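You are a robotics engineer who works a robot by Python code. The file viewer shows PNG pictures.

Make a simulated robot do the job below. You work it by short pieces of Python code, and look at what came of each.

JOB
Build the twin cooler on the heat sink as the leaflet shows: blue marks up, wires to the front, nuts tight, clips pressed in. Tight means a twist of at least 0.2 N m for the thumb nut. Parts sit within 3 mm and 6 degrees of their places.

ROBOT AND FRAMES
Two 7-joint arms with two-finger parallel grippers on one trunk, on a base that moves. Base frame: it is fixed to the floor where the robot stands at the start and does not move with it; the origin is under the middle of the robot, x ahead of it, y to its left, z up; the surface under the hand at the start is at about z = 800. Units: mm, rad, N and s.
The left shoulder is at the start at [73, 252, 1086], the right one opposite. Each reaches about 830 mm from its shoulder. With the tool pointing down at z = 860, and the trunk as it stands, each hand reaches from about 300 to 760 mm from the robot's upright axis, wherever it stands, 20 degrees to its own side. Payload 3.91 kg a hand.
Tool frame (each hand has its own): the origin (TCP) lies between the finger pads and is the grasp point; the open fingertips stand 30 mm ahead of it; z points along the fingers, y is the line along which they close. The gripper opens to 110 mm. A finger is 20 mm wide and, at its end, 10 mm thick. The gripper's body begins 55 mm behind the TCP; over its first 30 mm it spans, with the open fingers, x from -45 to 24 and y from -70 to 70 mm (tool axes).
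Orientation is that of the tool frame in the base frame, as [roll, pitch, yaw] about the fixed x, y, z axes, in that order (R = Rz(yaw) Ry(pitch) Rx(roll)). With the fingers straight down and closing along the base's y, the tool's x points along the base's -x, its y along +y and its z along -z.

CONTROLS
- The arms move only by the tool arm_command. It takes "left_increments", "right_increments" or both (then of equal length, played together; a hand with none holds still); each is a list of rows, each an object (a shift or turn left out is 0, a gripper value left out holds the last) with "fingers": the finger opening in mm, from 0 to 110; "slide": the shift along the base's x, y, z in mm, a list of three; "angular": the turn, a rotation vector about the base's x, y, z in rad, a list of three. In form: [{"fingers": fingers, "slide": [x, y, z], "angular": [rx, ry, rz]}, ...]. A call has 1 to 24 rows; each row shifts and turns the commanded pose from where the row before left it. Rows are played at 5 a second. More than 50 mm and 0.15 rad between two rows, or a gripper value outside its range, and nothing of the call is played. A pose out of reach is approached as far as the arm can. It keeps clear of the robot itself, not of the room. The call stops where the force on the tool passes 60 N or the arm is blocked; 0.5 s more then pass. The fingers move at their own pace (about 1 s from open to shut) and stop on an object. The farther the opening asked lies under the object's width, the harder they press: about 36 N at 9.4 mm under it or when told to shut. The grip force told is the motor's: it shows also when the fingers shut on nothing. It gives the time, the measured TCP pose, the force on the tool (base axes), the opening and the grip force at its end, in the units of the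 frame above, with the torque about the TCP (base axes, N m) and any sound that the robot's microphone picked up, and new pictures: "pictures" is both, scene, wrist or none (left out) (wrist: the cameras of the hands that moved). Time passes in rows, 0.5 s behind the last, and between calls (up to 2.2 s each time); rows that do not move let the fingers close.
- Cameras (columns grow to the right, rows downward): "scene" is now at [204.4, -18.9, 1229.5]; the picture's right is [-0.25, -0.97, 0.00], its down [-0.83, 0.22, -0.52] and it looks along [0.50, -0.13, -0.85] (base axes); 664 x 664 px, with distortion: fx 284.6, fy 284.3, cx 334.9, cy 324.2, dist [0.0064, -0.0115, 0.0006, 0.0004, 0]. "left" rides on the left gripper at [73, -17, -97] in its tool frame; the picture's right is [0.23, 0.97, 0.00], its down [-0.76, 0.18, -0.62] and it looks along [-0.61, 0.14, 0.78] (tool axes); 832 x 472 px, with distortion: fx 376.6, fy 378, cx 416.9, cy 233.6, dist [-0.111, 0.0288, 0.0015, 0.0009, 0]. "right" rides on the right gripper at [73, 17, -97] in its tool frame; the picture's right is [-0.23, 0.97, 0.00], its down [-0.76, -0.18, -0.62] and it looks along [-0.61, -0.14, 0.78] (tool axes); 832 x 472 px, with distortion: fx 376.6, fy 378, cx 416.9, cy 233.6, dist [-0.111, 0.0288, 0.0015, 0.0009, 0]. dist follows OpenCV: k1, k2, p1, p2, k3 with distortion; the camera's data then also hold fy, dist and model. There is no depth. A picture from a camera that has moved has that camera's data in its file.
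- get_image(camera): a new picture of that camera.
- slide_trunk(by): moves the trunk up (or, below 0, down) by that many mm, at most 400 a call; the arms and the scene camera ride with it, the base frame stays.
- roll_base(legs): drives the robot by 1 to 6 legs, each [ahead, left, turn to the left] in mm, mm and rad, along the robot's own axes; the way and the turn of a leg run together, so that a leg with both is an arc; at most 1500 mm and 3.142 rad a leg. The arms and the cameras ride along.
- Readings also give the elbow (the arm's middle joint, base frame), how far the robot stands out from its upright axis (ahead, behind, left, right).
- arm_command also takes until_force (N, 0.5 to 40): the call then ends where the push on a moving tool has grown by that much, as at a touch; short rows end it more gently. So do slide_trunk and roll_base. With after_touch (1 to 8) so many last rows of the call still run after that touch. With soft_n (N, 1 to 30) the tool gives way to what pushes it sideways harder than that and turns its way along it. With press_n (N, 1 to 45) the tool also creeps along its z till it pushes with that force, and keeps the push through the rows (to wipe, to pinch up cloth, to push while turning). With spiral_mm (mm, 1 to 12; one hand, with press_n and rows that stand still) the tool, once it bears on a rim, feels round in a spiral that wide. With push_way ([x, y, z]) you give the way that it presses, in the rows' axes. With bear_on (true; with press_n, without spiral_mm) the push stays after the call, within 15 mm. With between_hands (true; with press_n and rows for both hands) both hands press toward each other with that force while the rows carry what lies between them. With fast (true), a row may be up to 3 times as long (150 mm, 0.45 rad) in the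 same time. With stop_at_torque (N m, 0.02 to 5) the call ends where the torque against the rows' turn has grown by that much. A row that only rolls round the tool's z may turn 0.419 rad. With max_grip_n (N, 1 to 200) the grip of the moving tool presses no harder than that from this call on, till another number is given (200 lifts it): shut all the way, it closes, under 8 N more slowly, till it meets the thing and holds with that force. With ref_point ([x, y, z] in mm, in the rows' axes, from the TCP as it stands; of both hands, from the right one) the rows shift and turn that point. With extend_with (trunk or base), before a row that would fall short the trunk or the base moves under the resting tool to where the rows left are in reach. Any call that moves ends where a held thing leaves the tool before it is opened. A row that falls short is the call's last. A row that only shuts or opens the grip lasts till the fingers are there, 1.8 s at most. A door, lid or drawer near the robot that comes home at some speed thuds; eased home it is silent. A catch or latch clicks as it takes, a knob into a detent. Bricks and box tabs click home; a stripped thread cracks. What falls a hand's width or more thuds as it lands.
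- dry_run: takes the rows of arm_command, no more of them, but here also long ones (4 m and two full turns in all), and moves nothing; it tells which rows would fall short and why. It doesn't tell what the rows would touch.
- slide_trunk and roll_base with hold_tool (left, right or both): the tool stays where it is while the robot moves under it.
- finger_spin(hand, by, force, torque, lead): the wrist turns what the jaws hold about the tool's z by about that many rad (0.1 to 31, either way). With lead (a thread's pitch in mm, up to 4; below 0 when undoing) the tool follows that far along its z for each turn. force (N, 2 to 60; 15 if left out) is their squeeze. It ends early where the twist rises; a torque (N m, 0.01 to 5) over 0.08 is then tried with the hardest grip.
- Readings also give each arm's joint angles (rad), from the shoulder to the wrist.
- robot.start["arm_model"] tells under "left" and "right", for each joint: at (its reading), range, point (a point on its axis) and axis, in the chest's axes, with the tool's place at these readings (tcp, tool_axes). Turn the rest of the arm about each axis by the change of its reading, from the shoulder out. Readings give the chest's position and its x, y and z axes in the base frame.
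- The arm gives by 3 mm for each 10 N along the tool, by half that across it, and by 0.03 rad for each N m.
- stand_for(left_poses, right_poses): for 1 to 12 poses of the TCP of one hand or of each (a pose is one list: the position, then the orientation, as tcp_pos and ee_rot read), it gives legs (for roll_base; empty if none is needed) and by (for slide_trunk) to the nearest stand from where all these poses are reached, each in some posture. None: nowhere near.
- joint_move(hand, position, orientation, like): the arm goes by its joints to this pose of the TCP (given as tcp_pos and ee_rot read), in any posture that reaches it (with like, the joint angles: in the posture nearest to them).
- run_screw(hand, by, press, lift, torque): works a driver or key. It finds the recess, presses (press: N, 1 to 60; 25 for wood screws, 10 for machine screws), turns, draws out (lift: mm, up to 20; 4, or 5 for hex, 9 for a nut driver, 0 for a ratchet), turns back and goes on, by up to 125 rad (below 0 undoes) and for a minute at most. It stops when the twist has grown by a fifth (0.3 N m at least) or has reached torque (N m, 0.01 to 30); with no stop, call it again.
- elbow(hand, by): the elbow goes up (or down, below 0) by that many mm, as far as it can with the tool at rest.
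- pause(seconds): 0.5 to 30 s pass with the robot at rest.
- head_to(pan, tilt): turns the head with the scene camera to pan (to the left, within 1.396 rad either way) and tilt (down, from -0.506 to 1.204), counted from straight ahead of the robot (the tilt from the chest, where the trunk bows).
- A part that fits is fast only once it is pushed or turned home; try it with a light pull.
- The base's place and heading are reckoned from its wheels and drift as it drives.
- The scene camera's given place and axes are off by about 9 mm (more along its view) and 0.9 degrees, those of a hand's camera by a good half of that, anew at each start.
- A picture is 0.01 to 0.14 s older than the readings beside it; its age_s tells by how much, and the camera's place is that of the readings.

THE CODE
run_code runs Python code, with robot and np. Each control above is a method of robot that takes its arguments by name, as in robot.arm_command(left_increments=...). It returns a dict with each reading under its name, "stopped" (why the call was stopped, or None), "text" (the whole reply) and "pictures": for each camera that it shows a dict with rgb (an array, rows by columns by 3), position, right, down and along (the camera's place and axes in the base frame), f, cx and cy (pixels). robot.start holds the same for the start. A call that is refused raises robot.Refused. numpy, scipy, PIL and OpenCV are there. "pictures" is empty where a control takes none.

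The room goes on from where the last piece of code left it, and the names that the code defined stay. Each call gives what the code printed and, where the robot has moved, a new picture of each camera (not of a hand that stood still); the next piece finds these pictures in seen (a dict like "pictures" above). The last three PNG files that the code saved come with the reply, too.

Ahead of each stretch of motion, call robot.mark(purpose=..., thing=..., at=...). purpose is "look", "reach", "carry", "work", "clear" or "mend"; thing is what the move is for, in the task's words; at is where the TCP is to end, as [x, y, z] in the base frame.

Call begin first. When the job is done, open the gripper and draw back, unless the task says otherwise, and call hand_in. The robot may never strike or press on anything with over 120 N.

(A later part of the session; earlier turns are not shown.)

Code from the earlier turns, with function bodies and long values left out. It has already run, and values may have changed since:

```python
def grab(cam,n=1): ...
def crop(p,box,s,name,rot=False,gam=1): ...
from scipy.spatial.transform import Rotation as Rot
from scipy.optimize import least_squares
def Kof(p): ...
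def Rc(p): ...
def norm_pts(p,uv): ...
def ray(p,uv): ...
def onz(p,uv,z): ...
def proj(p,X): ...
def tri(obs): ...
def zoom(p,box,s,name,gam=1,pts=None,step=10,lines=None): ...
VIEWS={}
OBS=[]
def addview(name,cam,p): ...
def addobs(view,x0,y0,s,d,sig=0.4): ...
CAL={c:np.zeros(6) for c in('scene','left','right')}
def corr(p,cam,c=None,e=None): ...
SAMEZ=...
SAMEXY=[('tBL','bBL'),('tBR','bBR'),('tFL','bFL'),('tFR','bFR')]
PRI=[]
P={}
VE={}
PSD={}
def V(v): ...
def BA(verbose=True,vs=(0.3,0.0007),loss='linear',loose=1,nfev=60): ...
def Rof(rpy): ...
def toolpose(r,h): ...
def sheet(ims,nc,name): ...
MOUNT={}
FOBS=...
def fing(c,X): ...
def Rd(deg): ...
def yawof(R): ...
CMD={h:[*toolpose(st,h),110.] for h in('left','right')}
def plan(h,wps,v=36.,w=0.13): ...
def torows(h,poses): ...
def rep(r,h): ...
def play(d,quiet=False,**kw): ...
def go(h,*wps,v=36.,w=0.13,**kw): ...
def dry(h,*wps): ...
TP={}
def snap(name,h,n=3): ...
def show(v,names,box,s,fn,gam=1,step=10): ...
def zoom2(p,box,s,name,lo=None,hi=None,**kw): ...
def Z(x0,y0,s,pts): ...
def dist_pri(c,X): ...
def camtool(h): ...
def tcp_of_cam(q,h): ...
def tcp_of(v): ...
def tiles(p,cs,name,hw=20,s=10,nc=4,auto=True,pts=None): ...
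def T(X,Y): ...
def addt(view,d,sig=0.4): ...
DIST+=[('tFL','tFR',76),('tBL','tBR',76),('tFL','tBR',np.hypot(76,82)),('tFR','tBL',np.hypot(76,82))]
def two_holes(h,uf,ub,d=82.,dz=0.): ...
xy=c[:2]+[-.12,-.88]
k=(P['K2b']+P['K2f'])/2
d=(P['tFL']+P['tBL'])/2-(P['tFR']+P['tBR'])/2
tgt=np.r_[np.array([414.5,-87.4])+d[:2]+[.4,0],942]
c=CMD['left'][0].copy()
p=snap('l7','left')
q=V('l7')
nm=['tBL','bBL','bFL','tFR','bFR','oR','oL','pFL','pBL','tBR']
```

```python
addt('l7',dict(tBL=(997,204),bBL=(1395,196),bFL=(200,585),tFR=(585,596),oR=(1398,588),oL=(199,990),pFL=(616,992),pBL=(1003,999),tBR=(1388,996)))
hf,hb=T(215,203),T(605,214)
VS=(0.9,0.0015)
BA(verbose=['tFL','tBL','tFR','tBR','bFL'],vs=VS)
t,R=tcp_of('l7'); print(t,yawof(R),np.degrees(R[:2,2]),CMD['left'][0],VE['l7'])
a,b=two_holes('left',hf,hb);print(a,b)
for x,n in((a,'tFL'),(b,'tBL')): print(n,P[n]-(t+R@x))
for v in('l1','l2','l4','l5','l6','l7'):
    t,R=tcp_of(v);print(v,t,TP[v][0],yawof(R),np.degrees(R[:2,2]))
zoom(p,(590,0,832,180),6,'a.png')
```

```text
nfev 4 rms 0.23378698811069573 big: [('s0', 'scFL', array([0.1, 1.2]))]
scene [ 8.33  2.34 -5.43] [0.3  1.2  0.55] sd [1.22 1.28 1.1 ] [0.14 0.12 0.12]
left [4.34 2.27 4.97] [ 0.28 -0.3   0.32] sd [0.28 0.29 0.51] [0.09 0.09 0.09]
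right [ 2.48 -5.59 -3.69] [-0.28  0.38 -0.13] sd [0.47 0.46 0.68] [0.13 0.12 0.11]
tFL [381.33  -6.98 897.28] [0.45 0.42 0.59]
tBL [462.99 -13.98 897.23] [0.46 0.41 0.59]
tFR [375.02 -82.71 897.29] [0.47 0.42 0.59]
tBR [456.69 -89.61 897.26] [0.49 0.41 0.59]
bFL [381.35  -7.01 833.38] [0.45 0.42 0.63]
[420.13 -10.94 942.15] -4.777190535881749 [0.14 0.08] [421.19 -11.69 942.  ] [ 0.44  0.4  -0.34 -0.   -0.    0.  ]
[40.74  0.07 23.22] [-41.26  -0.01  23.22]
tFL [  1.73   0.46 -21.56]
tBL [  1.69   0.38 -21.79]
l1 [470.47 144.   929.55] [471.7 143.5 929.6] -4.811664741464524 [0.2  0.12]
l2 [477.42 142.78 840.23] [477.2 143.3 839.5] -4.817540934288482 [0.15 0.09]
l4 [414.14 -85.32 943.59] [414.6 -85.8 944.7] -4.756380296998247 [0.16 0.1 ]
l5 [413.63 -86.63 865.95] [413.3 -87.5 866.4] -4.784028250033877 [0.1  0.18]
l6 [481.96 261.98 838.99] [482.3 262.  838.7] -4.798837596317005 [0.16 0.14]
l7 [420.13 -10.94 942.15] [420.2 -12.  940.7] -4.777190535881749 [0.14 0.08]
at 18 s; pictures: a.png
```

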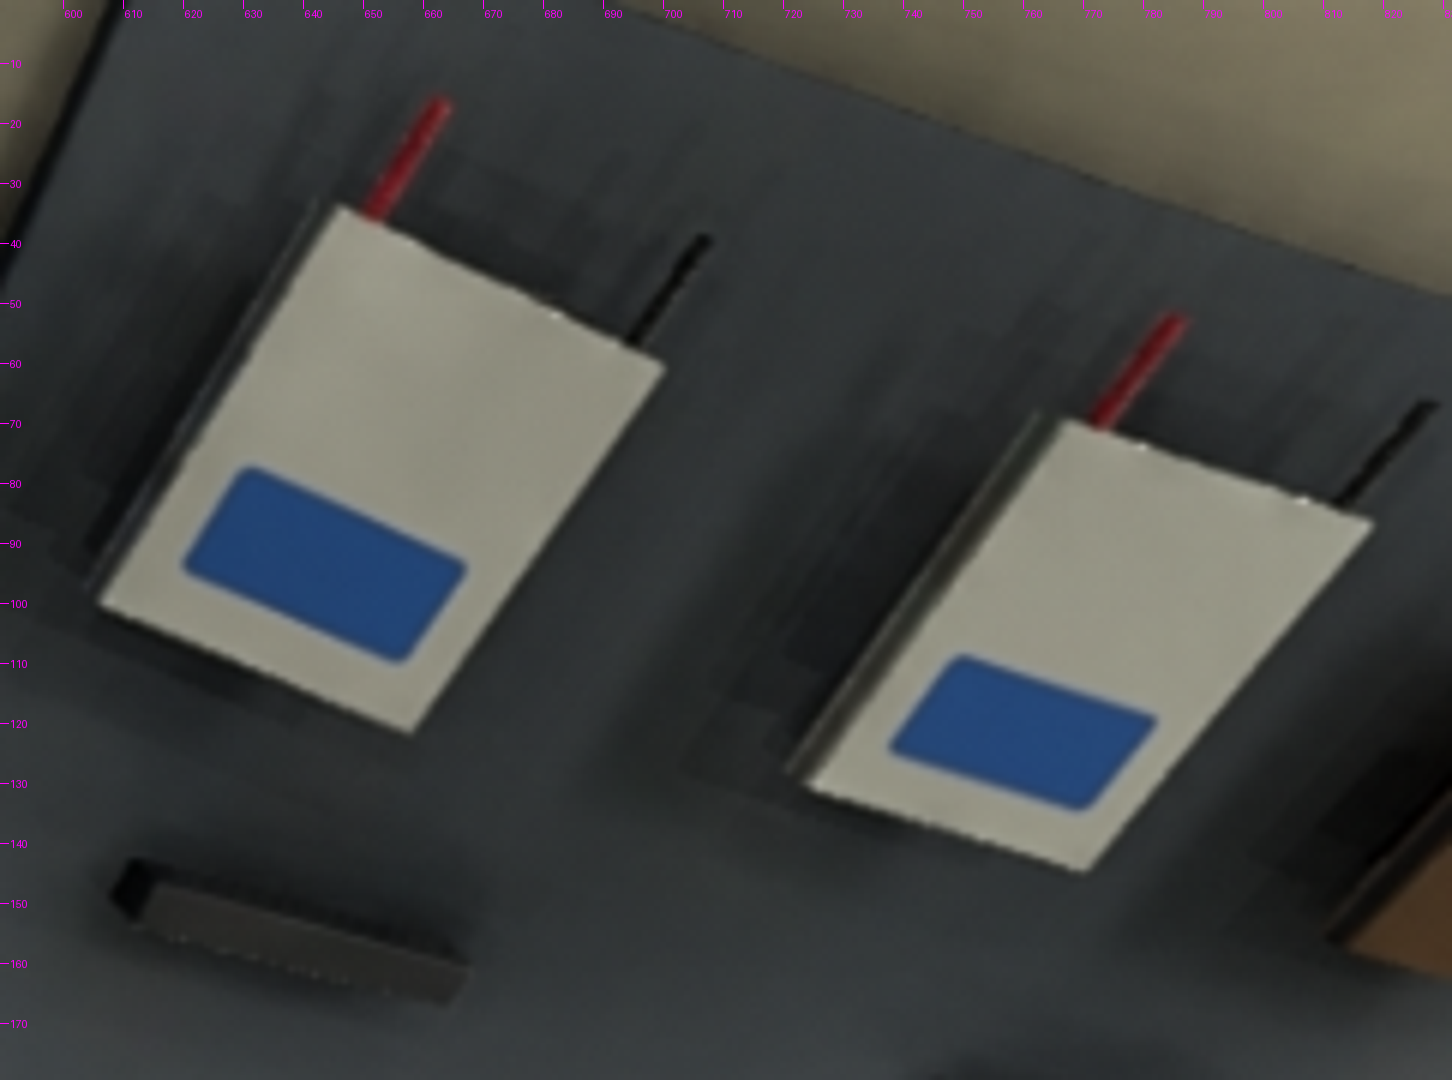

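```python
addobs('l7',590,0,6,dict(M1fr=(339,204),M1fl=(667,367),M1bl=(412,734),M1br=(98,604),M2fr=(1064,418),M2fl=(1376,522),M2bl=(1086,873),M2br=(805,786)))
c=CMD['left'][0].copy(); xy=c[:2]+[1.6,.4]
r=go('left',([*xy,932],),([*xy,865.0],),v=10,until_force=6)
p=snap('l8','left')
zoom(p,(130,0,600,320),3.3,'a.png',gam=.7,step=20)
BA(verbose=['M1bl','M1br','M1fr','M1fl','M2bl','M2br','M2fr','M2fl'],vs=VS)
```

```text
[20.5] left pos [421.9 -11.1 911.8] cmd-err [-0.89  0.19 46.8 ] yaw -4.96 tilt [0.01 0.15] F [0.0, -0.4, 0.1] T [0.0, -0.01, 0.01] w 55.3 gf 17.7 stop: stopped in row 5 (left hand): the force on the tool changed by as much as was asked; the commanded pose now lies on the row's line, as far along as the tool got
    ["left joints allow a turn about the tool's z of: [1.396, -4.538]", "stopped in row 5 (left hand): the force on the tool changed by as much as was asked; the commanded pose now lies on the row's line, as far along as the tool got"]
l8 mount [ 73.8  -16.8  -95.34] [-0.01 -0.17  0.02]
nfev 4 rms 0.2363732675829203 big: [('s0', 'scFL', array([0.1, 1.2]))]
scene [ 8.42  2.41 -5.48] [0.32 1.19 0.56] sd [1.22 1.27 1.1 ] [0.14 0.12 0.12]
left [4.37 2.22 4.95] [ 0.26 -0.31  0.3 ] sd [0.28 0.29 0.51] [0.09 0.09 0.09]
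right [ 2.46 -5.65 -3.67] [-0.3   0.39 -0.13] sd [0.47 0.45 0.68] [0.13 0.12 0.11]
M1bl [412.24 145.43 815.93] [0.54 0.53 0.75]
M1br [405.09 105.37 815.94] [0.51 0.49 0.75]
M1fr [365.44 112.73 815.94] [0.5  0.5  0.75]
M1fl [372.7  152.32 815.94] [0.52 0.55 0.75]
M2bl [412.69 233.61 815.96] [0.58 0.57 0.75]
M2br [409.52 192.97 815.94] [0.58 0.59 0.75]
M2fr [369.39 196.29 815.93] [0.57 0.62 0.75]
M2fl [372.73 236.88 815.93] [0.62 0.68 0.75]
at 21 s; pictures: scene, left, a.png
```

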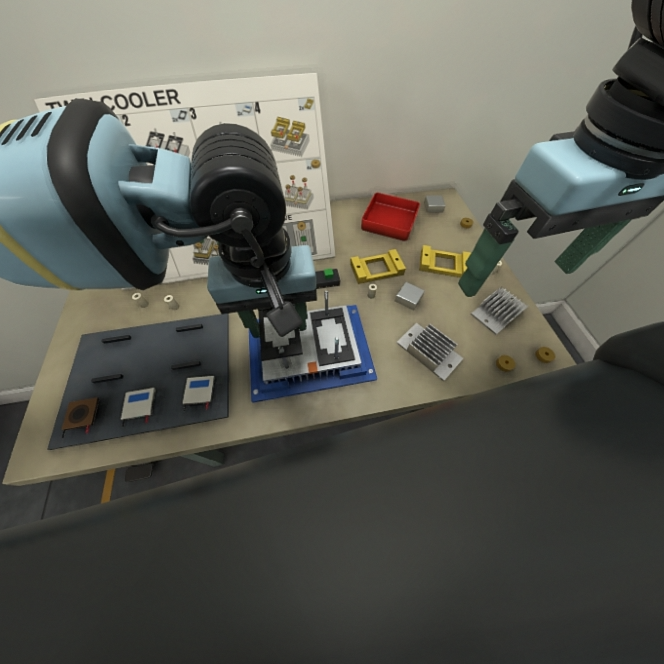

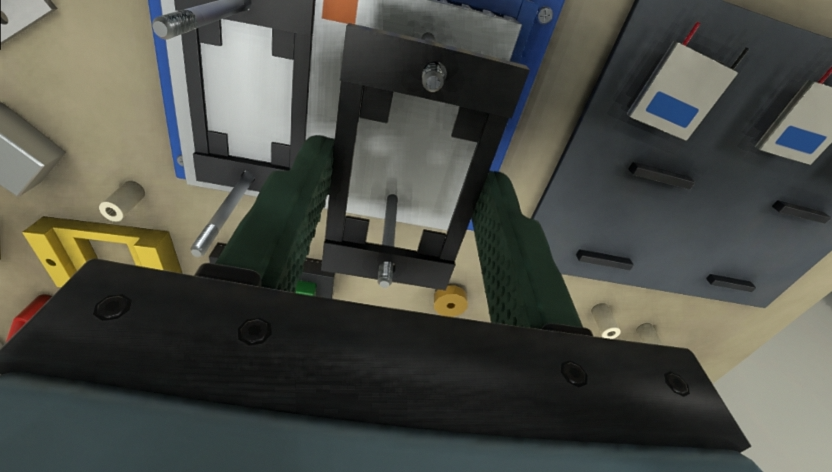

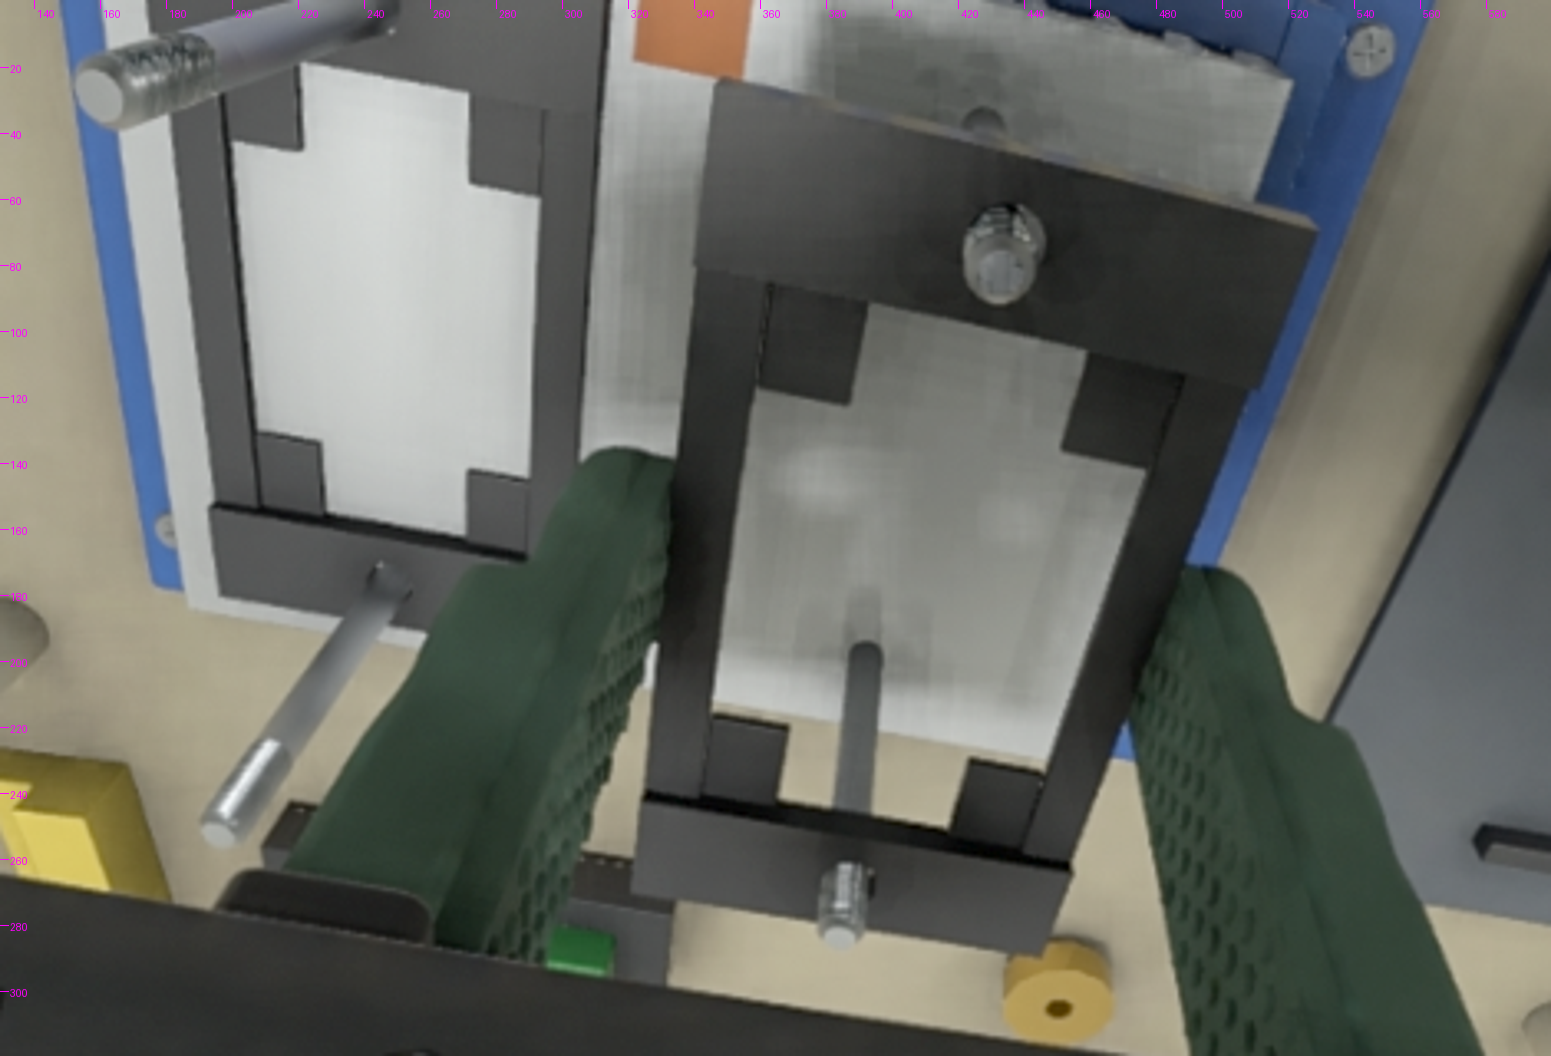

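```python
addobs('l8',130,0,3.3,dict(tFR=(100,95),tBR=(218,832),tFL=(998,270),tBL=(838,937),nA=(1058,1008),scFL=(1370,51),pFL=(1292,80),oR=(634,60),pBR=(188,607)),.6)
BA(verbose=False,vs=VS)
t,R=tcp_of('l8');print(t)
CMD['left'][0]=np.r_[xy,(t[2]+911.8)/2]; CMD['left'][1]=Rd(-4.75)
r=go('left',([xy[0],xy[1]-.4,905],),([xy[0],xy[1]-.4,865.0],),v=10,until_force=8)
p=snap('l9','left')
zoom(p,(130,0,600,320),3.3,'a.png',gam=.7,step=20)
```

```text
nfev 4 rms 0.27060378060903156 big: [('r0', 'scFL', array([-0.2,  1.7])), ('l8', 'scFL', array([ 0.9, -1.8]))]
scene [ 8.68  2.37 -5.39] [0.31 1.17 0.55] sd [1.2  1.27 1.09] [0.14 0.12 0.12]
left [4.3  2.41 4.94] [ 0.33 -0.28  0.26] sd [0.27 0.28 0.51] [0.08 0.08 0.09]
right [ 2.55 -5.85 -3.61] [-0.36  0.36 -0.12] sd [0.46 0.45 0.68] [0.12 0.12 0.11]
[421.75  -9.95 910.81]
[22.8] left pos [422.2 -10.2 865.6] cmd-err [-0.59  1.49  0.6 ] yaw -4.96 tilt [0.   0.03] F [-0.7, 1.2, 5.6] T [0.0, 0.03, -0.03] w 55.3 gf 17.6 stop: None
    ["left joints allow a turn about the tool's z of: [1.396, -4.538]"]
l9 mount [ 72.97 -18.52 -98.01] [ 0.   -0.09 -0.12]
at 23 s; pictures: scene, left, a.png
```

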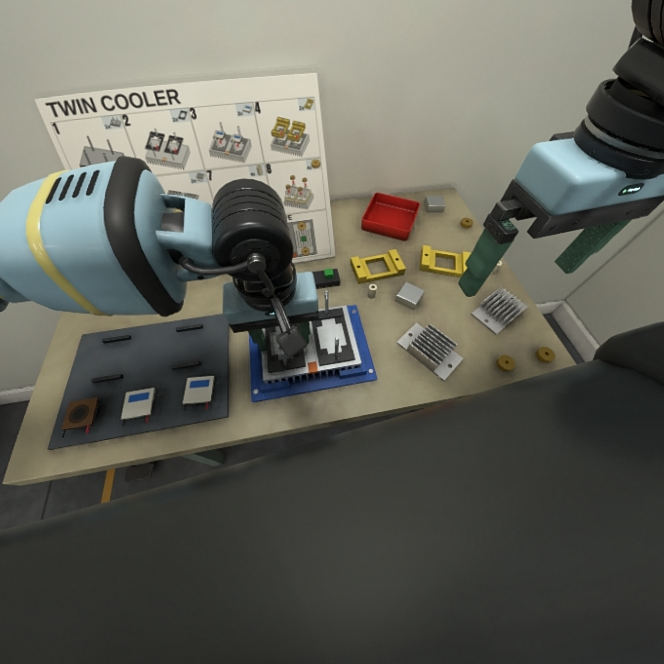

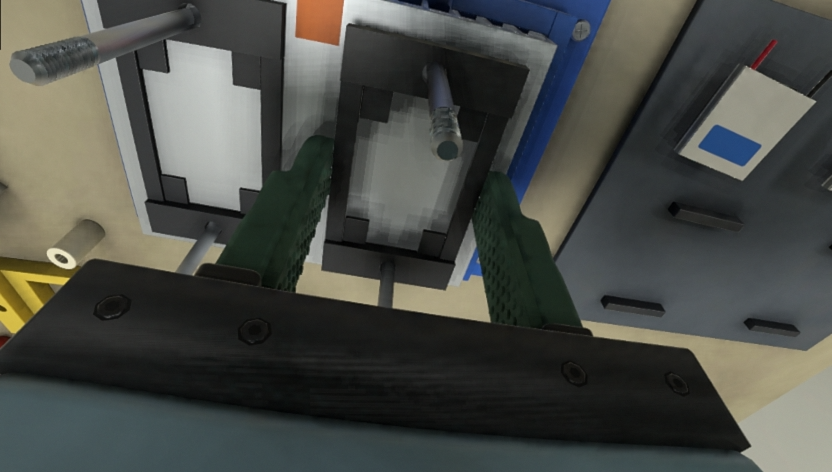

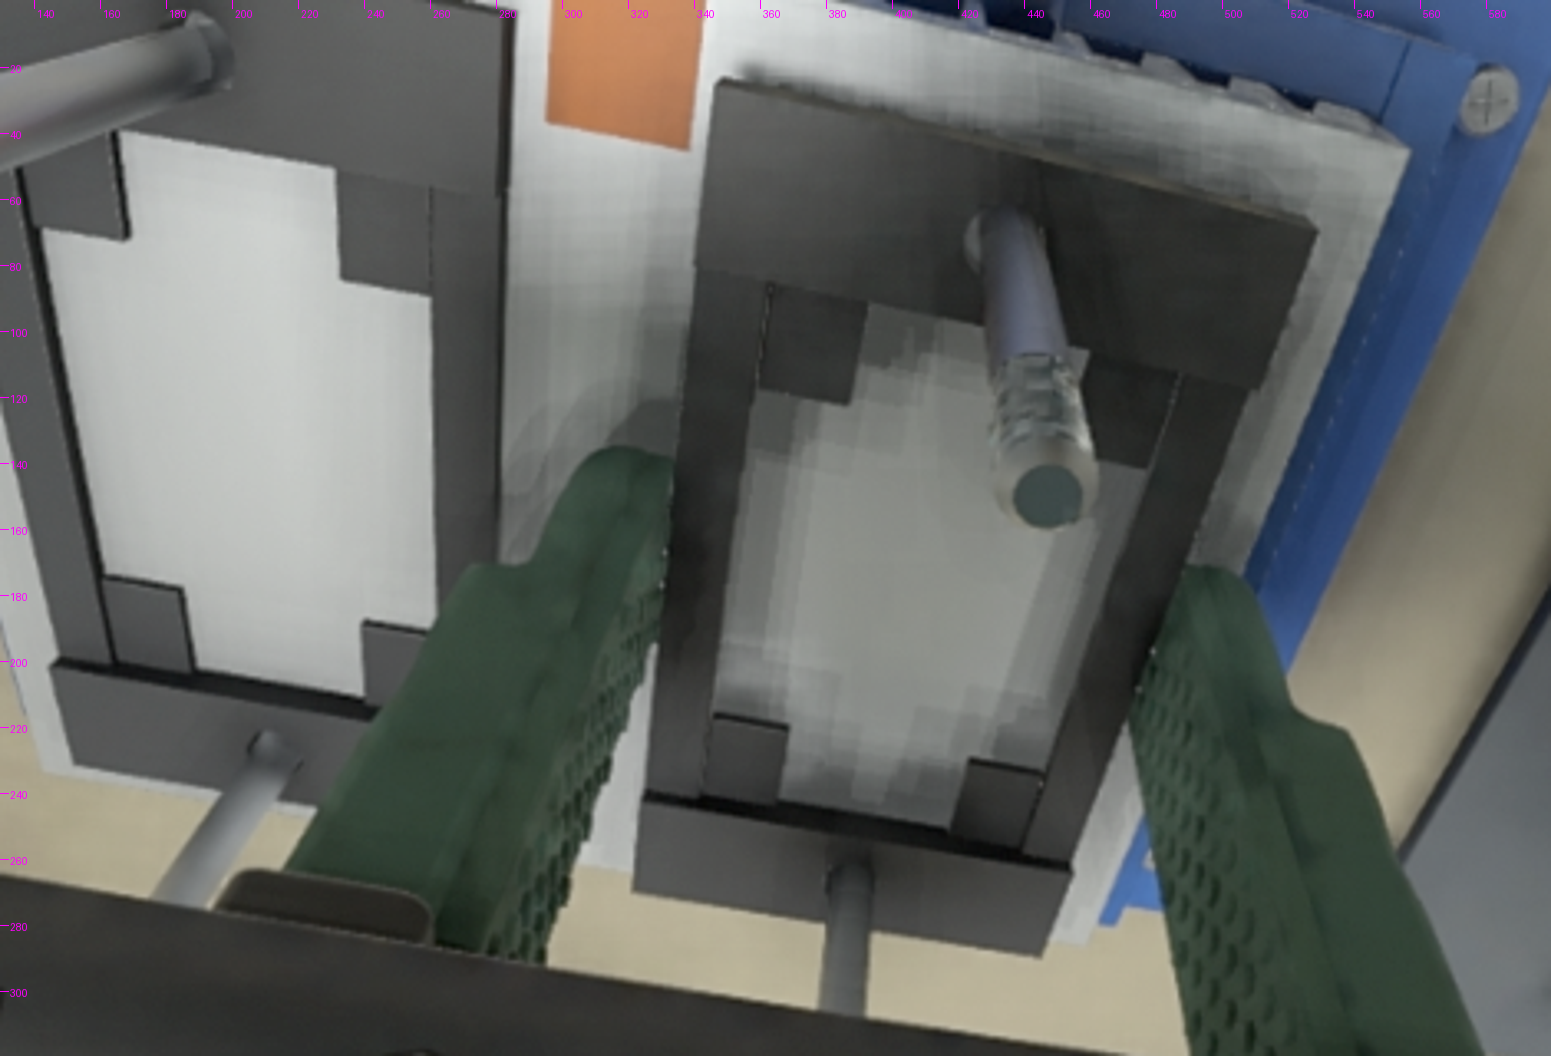

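```python
OBS[:]=[o for o in OBS if not(o[1]=='scFL' and o[0] in('r0','s0'))]
addobs('l9',130,0,3.3,dict(tFL=(1047,496),scFL=(1490,100),pFL=(1411,150),oR=(546,122),oL=(689,150),pBR=(45,772),pBL=(1085,945)),.6)
BA(verbose=['tFL','bFL'],vs=VS)
t,R=tcp_of('l9');print(t,CMD['left'][0])
m=camtool('left')
# finger outline in the tool frame (front face, x=+9.4)
def onplane(q,uv,n,d):
    r_=ray(q,uv)[0];o=q['position'];n=np.array(n,float);return o+r_*(d-n@o)/(n@r_)
for uv in Z(130,0,3.3,[(672,459),(617,447),(583,462),(527,563),(472,565),(285,862),(1184,566),(1228,567),(1256,595),(1293,708),(1348,730),(1480,1050)]):
    print(onplane(m,uv,[1,0,0],9.4))
# pads of the right frame
for uv in Z(130,0,3.3,[(127,238),(341,280),(181,589),(364,624),(40,227),(432,297),(103,577)]): print(onz(V('l9'),uv,835))
```

```text
nfev 4 rms 0.22973985439526187 big: []
scene [ 8.29  2.21 -5.46] [0.3  1.23 0.55] sd [1.2  1.27 1.09] [0.14 0.12 0.12]
left [4.47 2.28 5.  ] [ 0.28 -0.34  0.27] sd [0.27 0.27 0.51] [0.08 0.08 0.09]
right [ 2.46 -5.51 -3.72] [-0.26  0.38 -0.16] sd [0.47 0.45 0.68] [0.13 0.12 0.11]
tFL [381.28  -7.25 897.28] [0.41 0.37 0.56]
bFL [381.31  -7.27 833.3 ] [0.42 0.38 0.6 ]
[422.56 -11.08 865.95] [422.79 -11.69 865.  ]
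[  9.4  -28.73  29.82]
[  9.4  -34.78  30.17]
[  9.4  -37.26  25.19]
[  9.4  -37.14   3.48]
[  9.4  -41.52   1.49]
[  9.4  -41.84 -37.58]
[ 9.4  29.05 29.09]
[ 9.4  34.75 31.22]
[ 9.4  37.05 25.76]
[ 9.4  36.3   3.69]
[ 9.4  41.62  1.69]
[  9.4   41.63 -37.59]
[393.24 -95.33 835.  ]
[395.51 -73.31 835.  ]
[434.87 -98.76 835.  ]
[437.16 -76.48 835.  ]
[ 392.91 -104.46  835.  ]
[396.33 -63.95 835.  ]
[ 434.3  -108.42  835.  ]
at 23 s; pictures: none, as the robot has not moved
```

```python
GP=np.array([0.,9.4,30.])   # visual gap offset per side, half width, corner z
CONTACT=[('l9','bFL',30.0,0.3)]
def BA(verbose=True,vs=None,nfev=30):
    vs=vs or VS
    names=sorted({o[1] for o in OBS}); ix={n:i for i,n in enumerate(names)}
    vn=[v for v in VIEWS if any(o[0]==v for o in OBS)]; vi={v:i for i,v in enumerate(vn)}
    cams=['scene','left','right']; X0=[]
    for n in names:
        if n in P: X0.append(P[n]);continue
        ob=[(corr(VIEWS[o[0]][1],VIEWS[o[0]][0]),o[2]) for o in OBS if o[1]==n]
        X0.append(tri(ob)[0] if len(ob)>1 else onz(ob[0][0],ob[0][1],815))
    x0=np.r_[np.concatenate([CAL[c] for c in cams]),GP,np.concatenate([VE.get(v,np.zeros(6)) for v in vn]),np.ravel(X0)]
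    o0=21+6*len(vn)
    byv={v:[o for o in OBS if o[0]==v] for v in vn}
    pre={v:([ix[o[1]] for o in byv[v]],np.array([o[2] for o in byv[v]]),np.array([o[3] for o in byv[v]])[:,None]) for v in vn}
    G=[[ix[n] for n in g if n in ix] for g in SAMEZ]; G=[g for g in G if len(g)>1]
    cache={}
    def vres(v,c,e,Xv):
        key=(c.tobytes(),e.tobytes(),Xv.tobytes())
        if v in cache and key in cache[v]: return cache[v][key]
        cam,p=VIEWS[v]; q=corr(p,cam,c,e); d=proj(q,Xv)-pre[v][1]
        if len(cache.setdefault(v,{}))>300: cache[v].clear()
        cache[v][key]=(q,d); return q,d
    fc={}
    def fres(c,g):
        key=(c.tobytes(),g.tobytes())
        if key not in fc:
            r=[];ms={}
            for h,k in(('left',1),('right',2)):
                q=corr(MOUNT[h],h,c[k]); ms[h]=(q['position'],Rc(q))
                C=np.array([[s[0]*g[1],s[1]*(w/2+g[0]),g[2]] for s,w,uv in FOBS[h]])
                r.append(((proj(q,C)-np.array([o[2] for o in FOBS[h]]))/.7).ravel())
            fc[key]=(np.concatenate(r),ms)
        return fc[key]
    def f(x,det=False):
        X=x[o0:].reshape(-1,3); r=[];D=[];Q={}; c=x[:18].reshape(3,6); g=x[18:21]
        for v in vn:
            e=x[21+6*vi[v]:27+6*vi[v]]
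            r.append(e[:3]/vs[0]);r.append(e[3:]/vs[1])
            Q[v],d=vres(v,c[cams.index(VIEWS[v][0])],e,X[pre[v][0]])
            r.append((d/pre[v][2]).ravel())
            if det: D+=[(v,o[1],dd) for o,dd in zip(byv[v],d)]
        for k,cm in enumerate(cams):
            s=(5,.009) if cm=='scene' else (3.5,.0055)
            r.append(c[k,:3]/s[0]);r.append(c[k,3:]/s[1])
        for gg in G:
            z=X[gg,2]; r.append((z-z.mean())/.1)
        for a,b in SAMEXY:
            if a in ix and b in ix: r.append((X[ix[a],:2]-X[ix[b],:2])/.1)
        r.append([(X[ix[n],ax]-val)/s for n,ax,val,s in PRI if n in ix])
        r.append([(np.linalg.norm(X[ix[a]]-X[ix[b]])-d)/.25 for a,b,d in DIST if a in ix and b in ix])
        fr,ms=fres(c,g); r.append(fr); r.append((g-[0,9.4,30])/[1,1,1.5])
        for v,n,dz,s in CONTACT:
            mp,mR=ms[VIEWS[v][0]]; R=np.array([Q[v]['right'],Q[v]['down'],Q[v]['along']]).T@mR.T
            r.append([((Q[v]['position']-R@mp)[2]-dz-X[ix[n],2])/s])
        r.append((X[:,2]-820)/200)
        if det: return D,fr
        return np.concatenate(r)
    sc=np.r_[np.tile([1,1,1,.003,.003,.003],3),1,1,1,np.tile([1,1,1,.003,.003,.003],len(vn)),np.ones(3*len(names))]
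    res=least_squares(f,x0,x_scale=sc,max_nfev=nfev,ftol=1e-4)
    x=res.x; cov=np.linalg.pinv(res.jac.T@res.jac); sd=np.sqrt(np.diag(cov))
    for k,c in enumerate(cams): CAL[c]=x[6*k:6*k+6].copy()
    GP[:]=x[18:21]
    for v in vn: VE[v]=x[21+6*vi[v]:27+6*vi[v]].copy()
    for n in names: P[n]=x[o0+3*ix[n]:o0+3*ix[n]+3].copy(); PSD[n]=sd[o0+3*ix[n]:o0+3*ix[n]+3]
    D,fr=f(x,True)
    print('cost %.1f'%res.cost,'rms %.2f'%np.sqrt(np.mean([d[2]**2 for d in D])),'big:',[(d[0],d[1],np.round(d[2],1)) for d in D if np.abs(d[2]).max()>1.2],'GP',GP,sd[18:21],'fing rms %.2f'%(.7*fr.std()))
    for k,c in enumerate(cams):
        if c!='scene': print(c,'mount',camtool(c)['position'],np.degrees(CAL[c][3:]),'sd',sd[6*k:6*k+3])
    if verbose:
        for n in (names if verbose is True else verbose): print(n,P[n],PSD[n])
import time
CONTACT[:]=[];t0=time.time();BA(['tFL','bFL','F1f','mBR']);print(tcp_of('l9')[0],time.time()-t0)
CONTACT[:]=[('l9','bFL',30.0,0.3)];BA(['tFL','bFL','F1f','mBR']);print(tcp_of('l9')[0])
```

```text
cost 86.1 rms 0.23 big: [] GP [ 0.23  9.6  30.02] [0.37 0.11 1.28] fing rms 0.45
left mount [ 70.14 -11.64 -95.44] [ 0.27 -0.32  0.23] sd [0.22 0.8  1.33]
right mount [ 79.97  21.07 -97.3 ] [-0.27  0.39 -0.2 ] sd [0.38 0.85 1.29]
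tFL [380.9   -7.3  897.93] [0.65 0.34 1.47]
bFL [380.93  -7.32 833.96] [0.65 0.34 1.49]
F1f [ 326.75 -266.19  801.65] [0.78 0.55 1.57]
mBR [528.54  77.95 802.82] [0.83 0.44 1.69]
[422.58 -11.08 865.95] 0.508514404296875
cost 87.0 rms 0.23 big: [] GP [ 0.45  9.65 28.84] [0.33 0.11 0.92] fing rms 0.44
left mount [ 70.51 -11.69 -97.24] [ 0.27 -0.32  0.23] sd [0.22 0.49 0.48]
right mount [ 80.31  21.15 -98.98] [-0.28  0.39 -0.2 ] sd [0.38 0.62 0.58]
tFL [380.54  -7.32 899.75] [0.59 0.34 0.5 ]
bFL [380.57  -7.34 835.82] [0.59 0.34 0.47]
F1f [ 326.41 -266.15  803.5 ] [0.74 0.55 0.69]
mBR [528.16  77.92 804.67] [0.78 0.44 0.94]
[422.61 -11.07 865.9 ]
at 23 s; pictures: none, as the robot has not moved
```

```python
def sq(names):
    bl,br,fr,fl=[P[n] for n in names]; c=(bl+br+fr+fl)/4
    f=(bl+br-fr-fl)/2; l=(bl+fl-br-fr)/2
    return c,np.degrees((np.arctan2(f[1],f[0])+np.arctan2(-l[0],l[1]))/2),np.linalg.norm(f),np.linalg.norm(l)
m1=sq(['M1bl','M1br','M1fr','M1fl']);m2=sq(['M2bl','M2br','M2fr','M2fl']);print(m1,m2)
robot.mark(purpose='clear',thing='second black frame',at=[422.8,-11.7,890])
r=go('left',(None,None,64))
c=CMD['left'][0].copy()
tgt=np.r_[m1[0][:2]+[.5,-.4],m1[0][2]-3.2+30]
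robot.mark(purpose='reach',thing='module with blue mark',at=tgt.tolist())
r=go('left',([c[0],c[1],885],),([c[0],c[1]+25,897],),([420,70,897],),(tgt+[3,-8,42],Rd(m1[1]),54),(tgt+[0,0,20],),(tgt,),v=30)
p=snap('l10','left')
show('l10',['M1bl','M1br','M1fr','M1fl'],(290,60,550,280),6,'a.png',gam=.7,step=20)
```

```text
(array([388.07, 128.67, 818.33]), np.float64(-10.197857993082616), np.float64(40.22348164180339), np.float64(40.44093468102589)) (array([390.25, 214.58, 818.33]), np.float64(-4.624776141019867), np.float64(40.16020740487344), np.float64(40.7092454143702))
[23.7] left pos [423.7 -10.9 866.5] cmd-err [0.91 0.79 1.5 ] yaw -4.96 tilt [0.   0.03] F [0.2, -0.1, 0.0] T [-0.01, 0.03, 0.02] w 64.2 gf 0.1 stop: None
    ["left joints allow a turn about the tool's z of: [1.396, -4.538]"]
[25.7] left pos [387.1 129.5 843. ] cmd-err [-1.47  1.23 -2.13] yaw -10.23 tilt [-0.05  0.04] F [-0.3, 0.9, 0.2] T [0.01, -0.03, 0.02] w 54.1 gf 0.0 stop: None
    ["left joints allow a turn about the tool's z of: [1.222, -4.887]"]
l10 mount [ 72.92 -17.05 -97.64] [-0.08  0.02 -0.08]
at 26 s; pictures: scene, left, a.png
```

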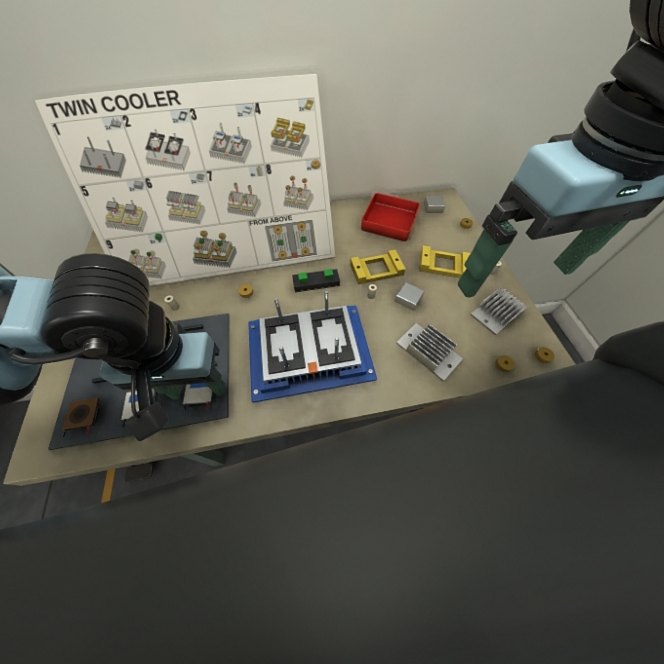

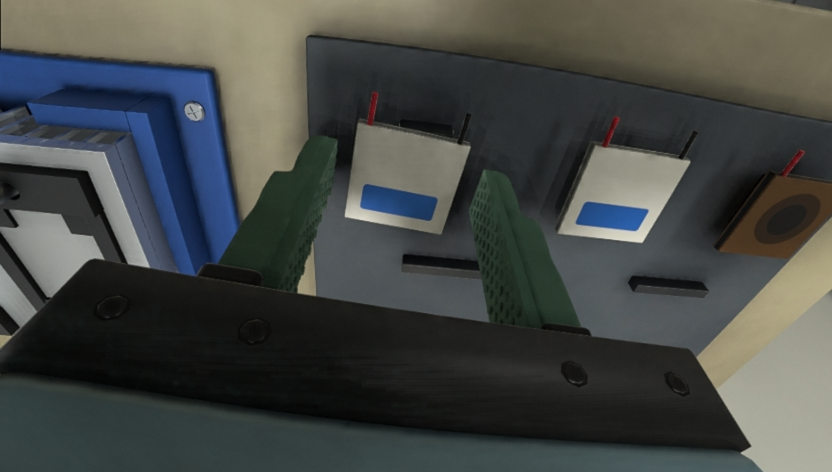

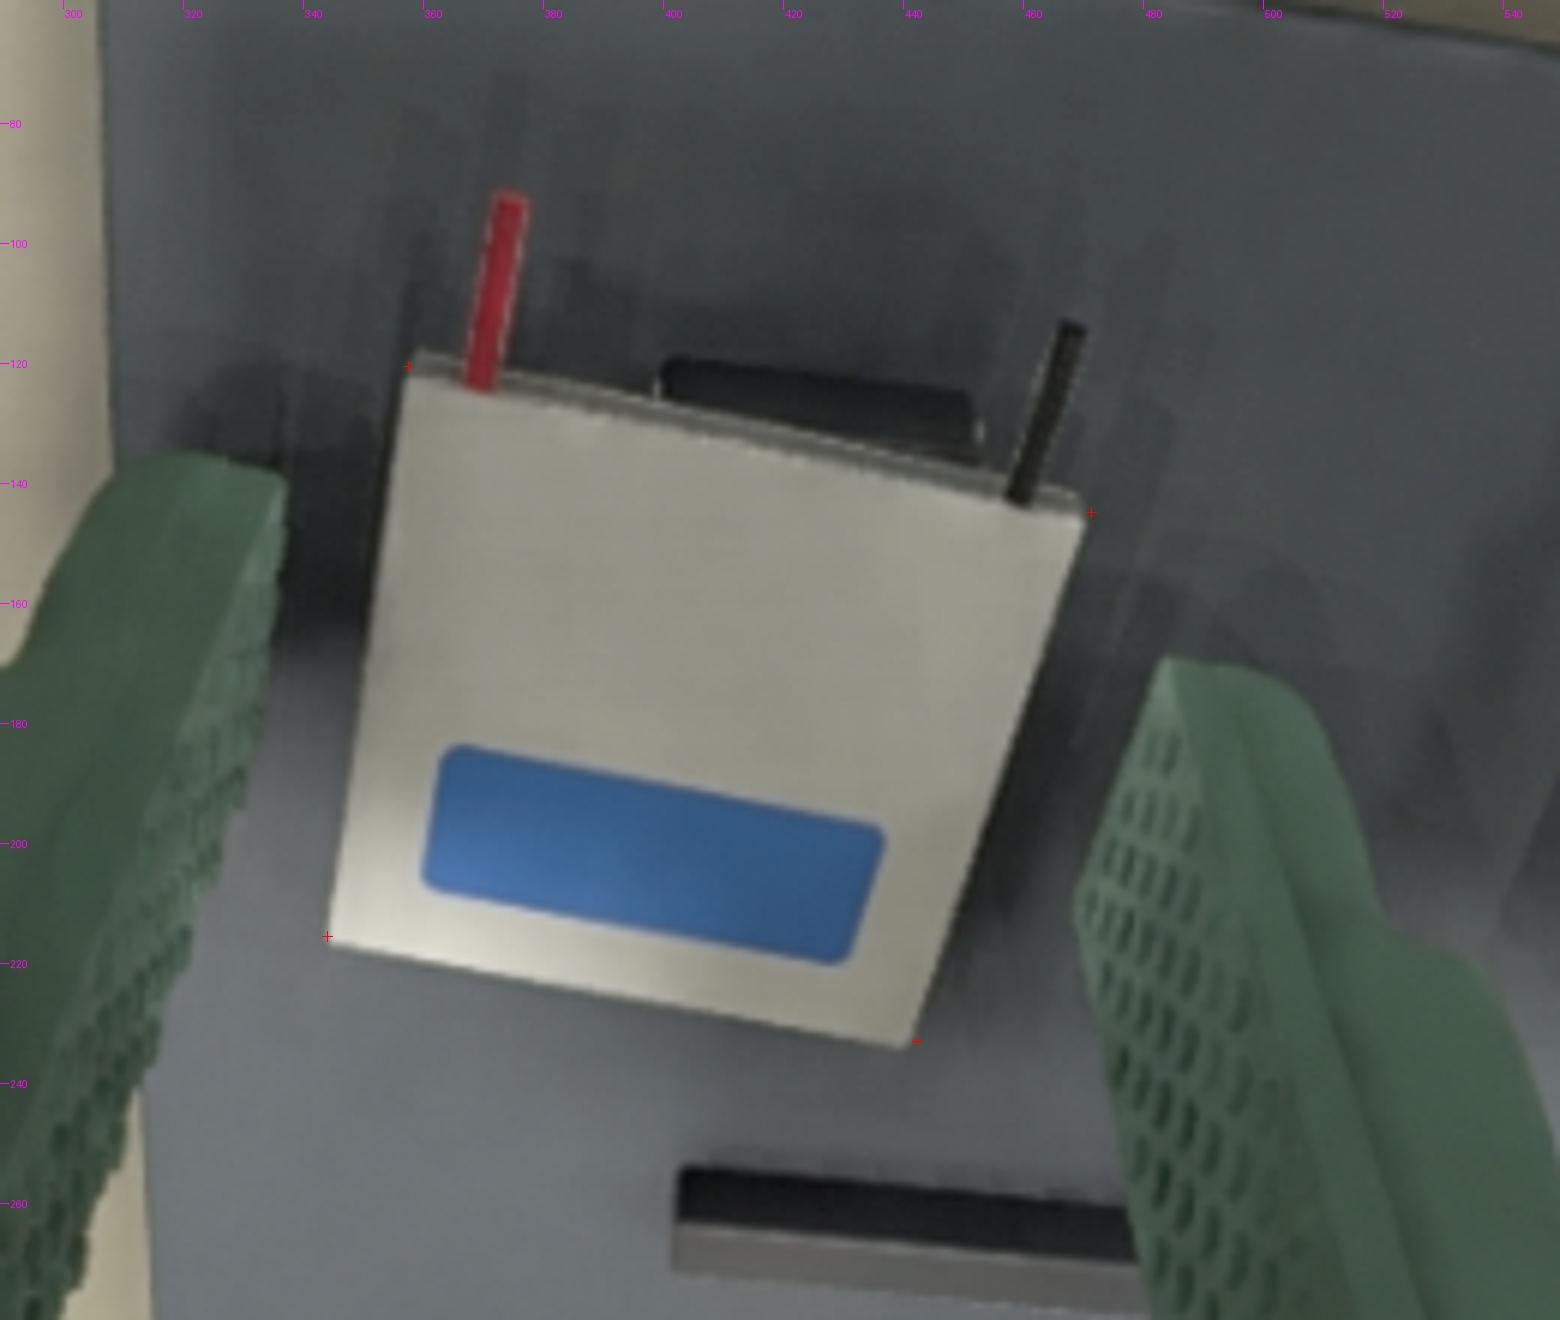

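```python
addobs('l10',290,60,6,dict(M1fr=(406,378),M1fl=(1087,517),M1bl=(908,1050),M1br=(328,943)))
FOBS['left']+=[((1,-1),54.1,Z(290,60,6,[(288,479)])[0]),((1,1),54.1,Z(290,60,6,[(1163,655)])[0]),((-1,1),54.1,Z(290,60,6,[(1074,915)])[0])]
addobs('l10',0,0,1,dict(scFL=(194.3,111.7)),1.)
tiles(p,[(593,146),(690,160),(643,243),(557,234),(194,112),(108,152),(715,248),(775,260)],'a.png')
```

```text
at 26 s; pictures: a.png
```

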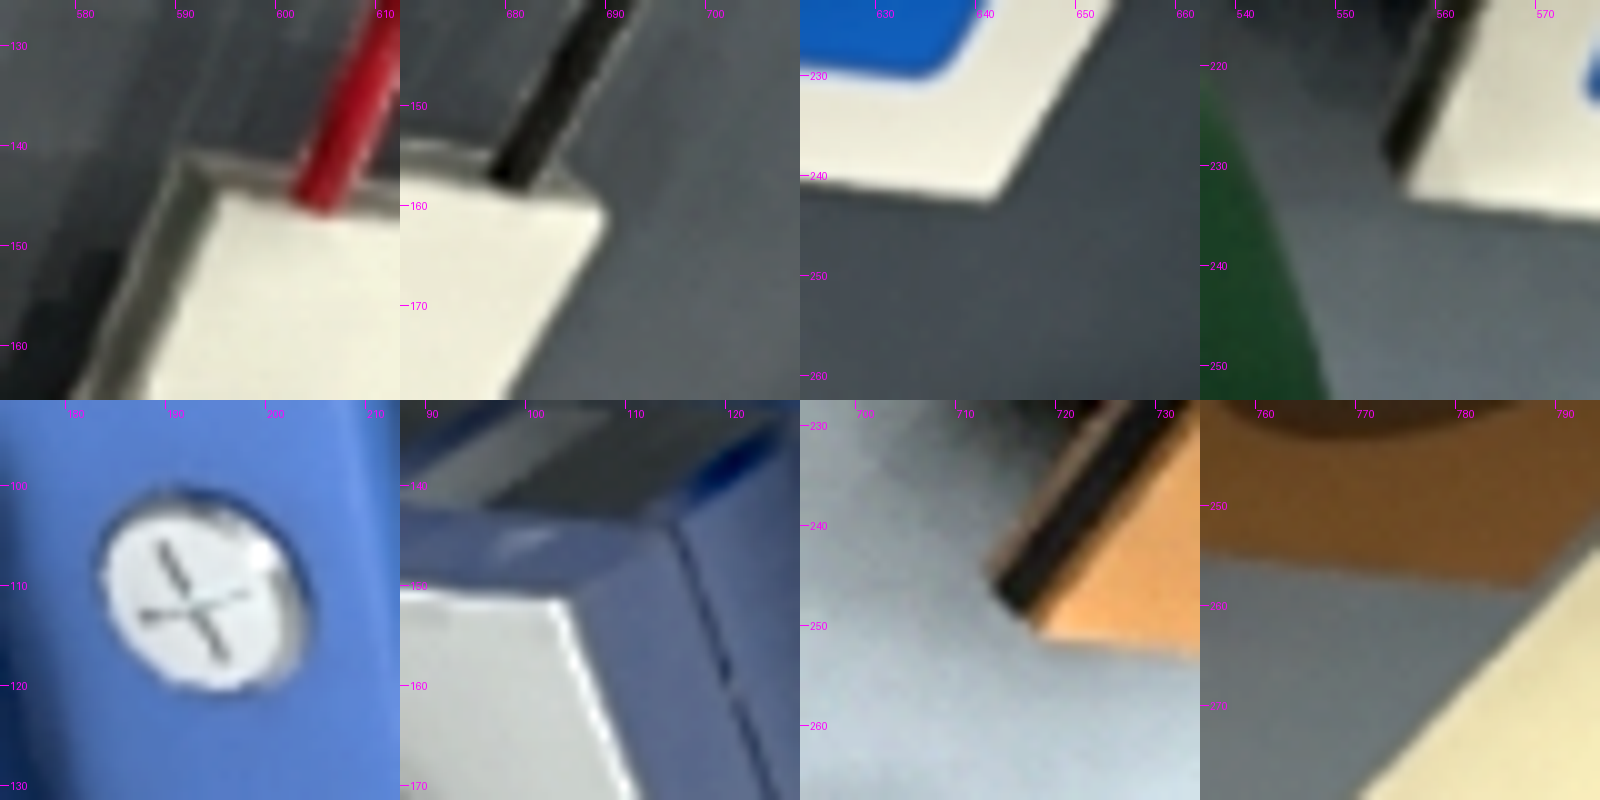

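```python
addt('l10',dict(M2fr=(219,191),M2fl=(608,211),M2bl=(996,203),M2br=(1405,197),scFL=(193,608),pFL=(564,599),brR=(1038,637),brL=(1533,589)))
BA(['tFL','bFL'])
m1=sq(['M1bl','M1br','M1fr','M1fl']);m2=sq(['M2bl','M2br','M2fr','M2fl']);print(m1,m2)
t,R=tcp_of('l10');print(t,yawof(R),R.T@(m1[0]-t))
def depth_below(q,X,uv):
    zs=np.linspace(-30,30,601); return zs[np.argmin(np.linalg.norm(proj(q,X+np.outer(-zs,[0,0,1]))-uv,axis=1))]
print('thick',depth_below(V('l10'),P['M2fr'],T(176,150)))
```

```text
cost 102.8 rms 0.24 big: [] GP [ 0.51  9.71 28.85] [0.25 0.09 0.79] fing rms 0.54
left mount [ 70.59 -11.72 -97.38] [ 0.3  -0.31  0.23] sd [0.2  0.44 0.43]
right mount [ 80.37  21.17 -99.14] [-0.27  0.39 -0.2 ] sd [0.38 0.57 0.54]
tFL [380.44  -7.26 899.79] [0.51 0.32 0.49]
bFL [380.47  -7.28 835.77] [0.51 0.33 0.46]
(array([387.8 , 128.34, 818.88]), np.float64(-10.186237914353505), np.float64(40.22172051593278), np.float64(40.16124379967921)) (array([390.05, 214.37, 818.85]), np.float64(-4.58005331509974), np.float64(40.20904662381224), np.float64(40.21647884729839))
[387.07 129.48 843.66] -10.132786416687033 [-0.97 -1.03 24.77]
thick 3.700000000000003
at 26 s; pictures: none, as the robot has not moved
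```

```python
c=CMD['left'][0].copy(); c=c+R@np.array([-.8,-1,-1.9])
r=play({'left':[(c,CMD['left'][1],48.),(c,CMD['left'][1],48.)]},quiet=True)
r=go('left',(None,None,34),max_grip_n=20)
p=snap('l11','left')
tiles(p,[(358,125),(471,148),(441,234),(345,217)],'a.png')
```

```text
[27.2] left pos [388.2 128.7 845.1] cmd-err [-0.98  1.56 -1.92] yaw -10.23 tilt [-0.03  0.16] F [-0.7, 0.6, 0.0] T [0.0, 0.02, -0.02] w 39.2 gf 16.9 stop: None
    ["left joints allow a turn about the tool's z of: [1.222, -4.712]"]
l11 mount [ 72.78 -17.64 -98.47] [-0.08 -0.02 -0.18]
at 27 s; pictures: scene, left, a.png
```

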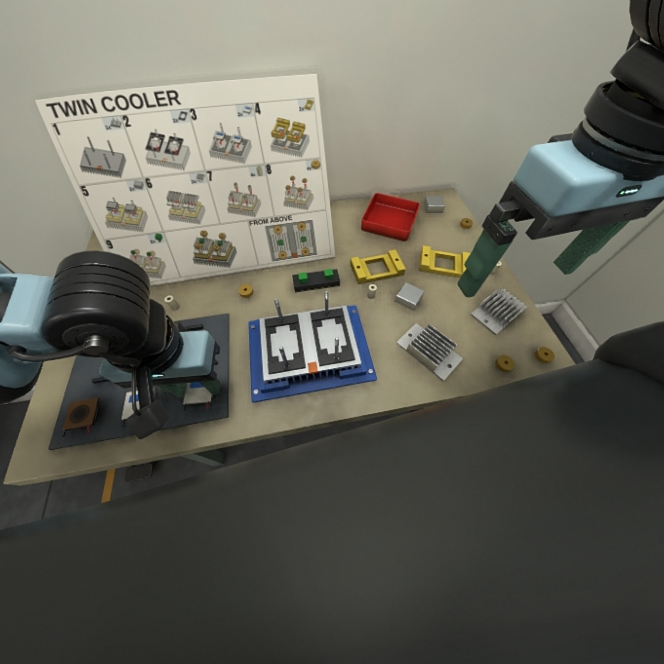

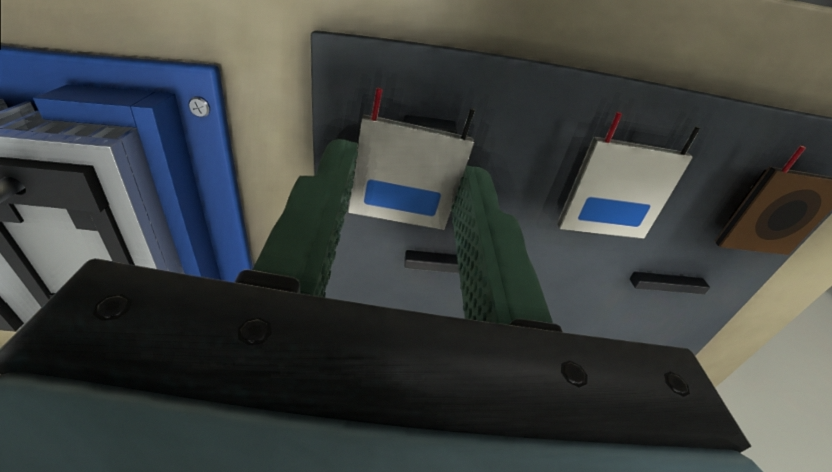

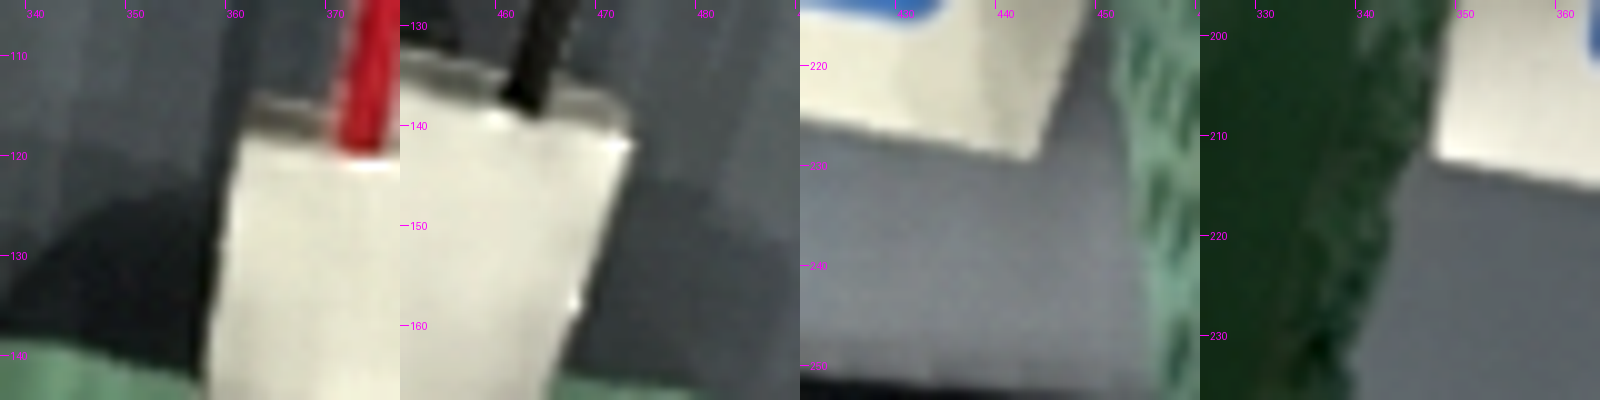

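```python
def fit_rect(q,uvs,model,z0=27.):
    """level rectangle in camera q's frame: returns x,y,z,yaw and residuals; model: Nx2/3 local pts"""
    model=np.array(model,float)
    if model.shape[1]==2: model=np.c_[model,np.zeros(len(model))]
    uvs=np.array(uvs,float); c0=onz(q,uvs,z0).mean(0)
    def X(x): return model@Rot.from_euler('z',x[3]).as_matrix().T+x[:3]
    best=None
    for a in(0,1.57,3.14,-1.57):
        s=least_squares(lambda x:(proj(q,X(x))-uvs).ravel(),np.r_[c0,a])
        if best is None or s.cost<best.cost: best=s
    return best.x,best.fun
uv=[T(242,137),T(635,142),T(1038,161),T(1432,156)]
MOD=[(20.05,-20.05),(20.05,20.05),(-20.05,20.05),(-20.05,-20.05)]
x,res=fit_rect(camtool('left'),uv,MOD);print(x,np.degrees(x[3]),res)
pads=onz(V('l9'),Z(130,0,3.3,[(124,238),(341,280),(181,589),(364,624)]),836.8);print(pads,pads.mean(0))
cR_=(P['tFR']+P['tBR'])/2; cL_=(P['tFL']+P['tBL'])/2;print(cR_,cL_)
tgt=np.r_[pads.mean(0)[:2]+[.7,-.8],884]
robot.mark(purpose='carry',thing='module with blue mark',at=[*tgt[:2],867.5])
c=CMD['left'][0].copy()
r=go('left',(c+[0,0,30],),(c+[8,-20,80],),([405,50,945],Rd(-4.75)),(tgt+[0,20,61],),(tgt+[0,0,48],),(tgt,),v=32)
p=snap('l12','left')
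zoom(p,(290,0,590,300),5,'a.png',gam=.7,step=20)
```

```text
[ 0.16  0.07 26.63  0.  ] 0.0373794927270666 [-0.16 -0.28 -0.07  0.21 -0.03  0.06  0.3   0.04]
[[392.7  -96.07 836.8 ]
 [394.94 -73.6  836.8 ]
 [434.53 -99.16 836.8 ]
 [436.81 -76.76 836.8 ]] [414.75 -86.4  836.8 ]
[415.07 -86.36 899.76] [421.29 -10.71 899.76]
[30.0] left pos [414.5 -86.3 879.4] cmd-err [-0.95  0.9  -4.6 ] yaw -4.90 tilt [ 0.11 -0.1 ] F [0.2, -0.9, -0.3] T [0.02, -0.02, -0.04] w 39.2 gf 16.9 stop: None
    ["left joints allow a turn about the tool's z of: [1.396, -4.538]"]
l12 mount [ 72.91 -18.37 -98.72] [ 0.06 -0.1  -0.13]
at 30 s; pictures: scene, left, a.png
```

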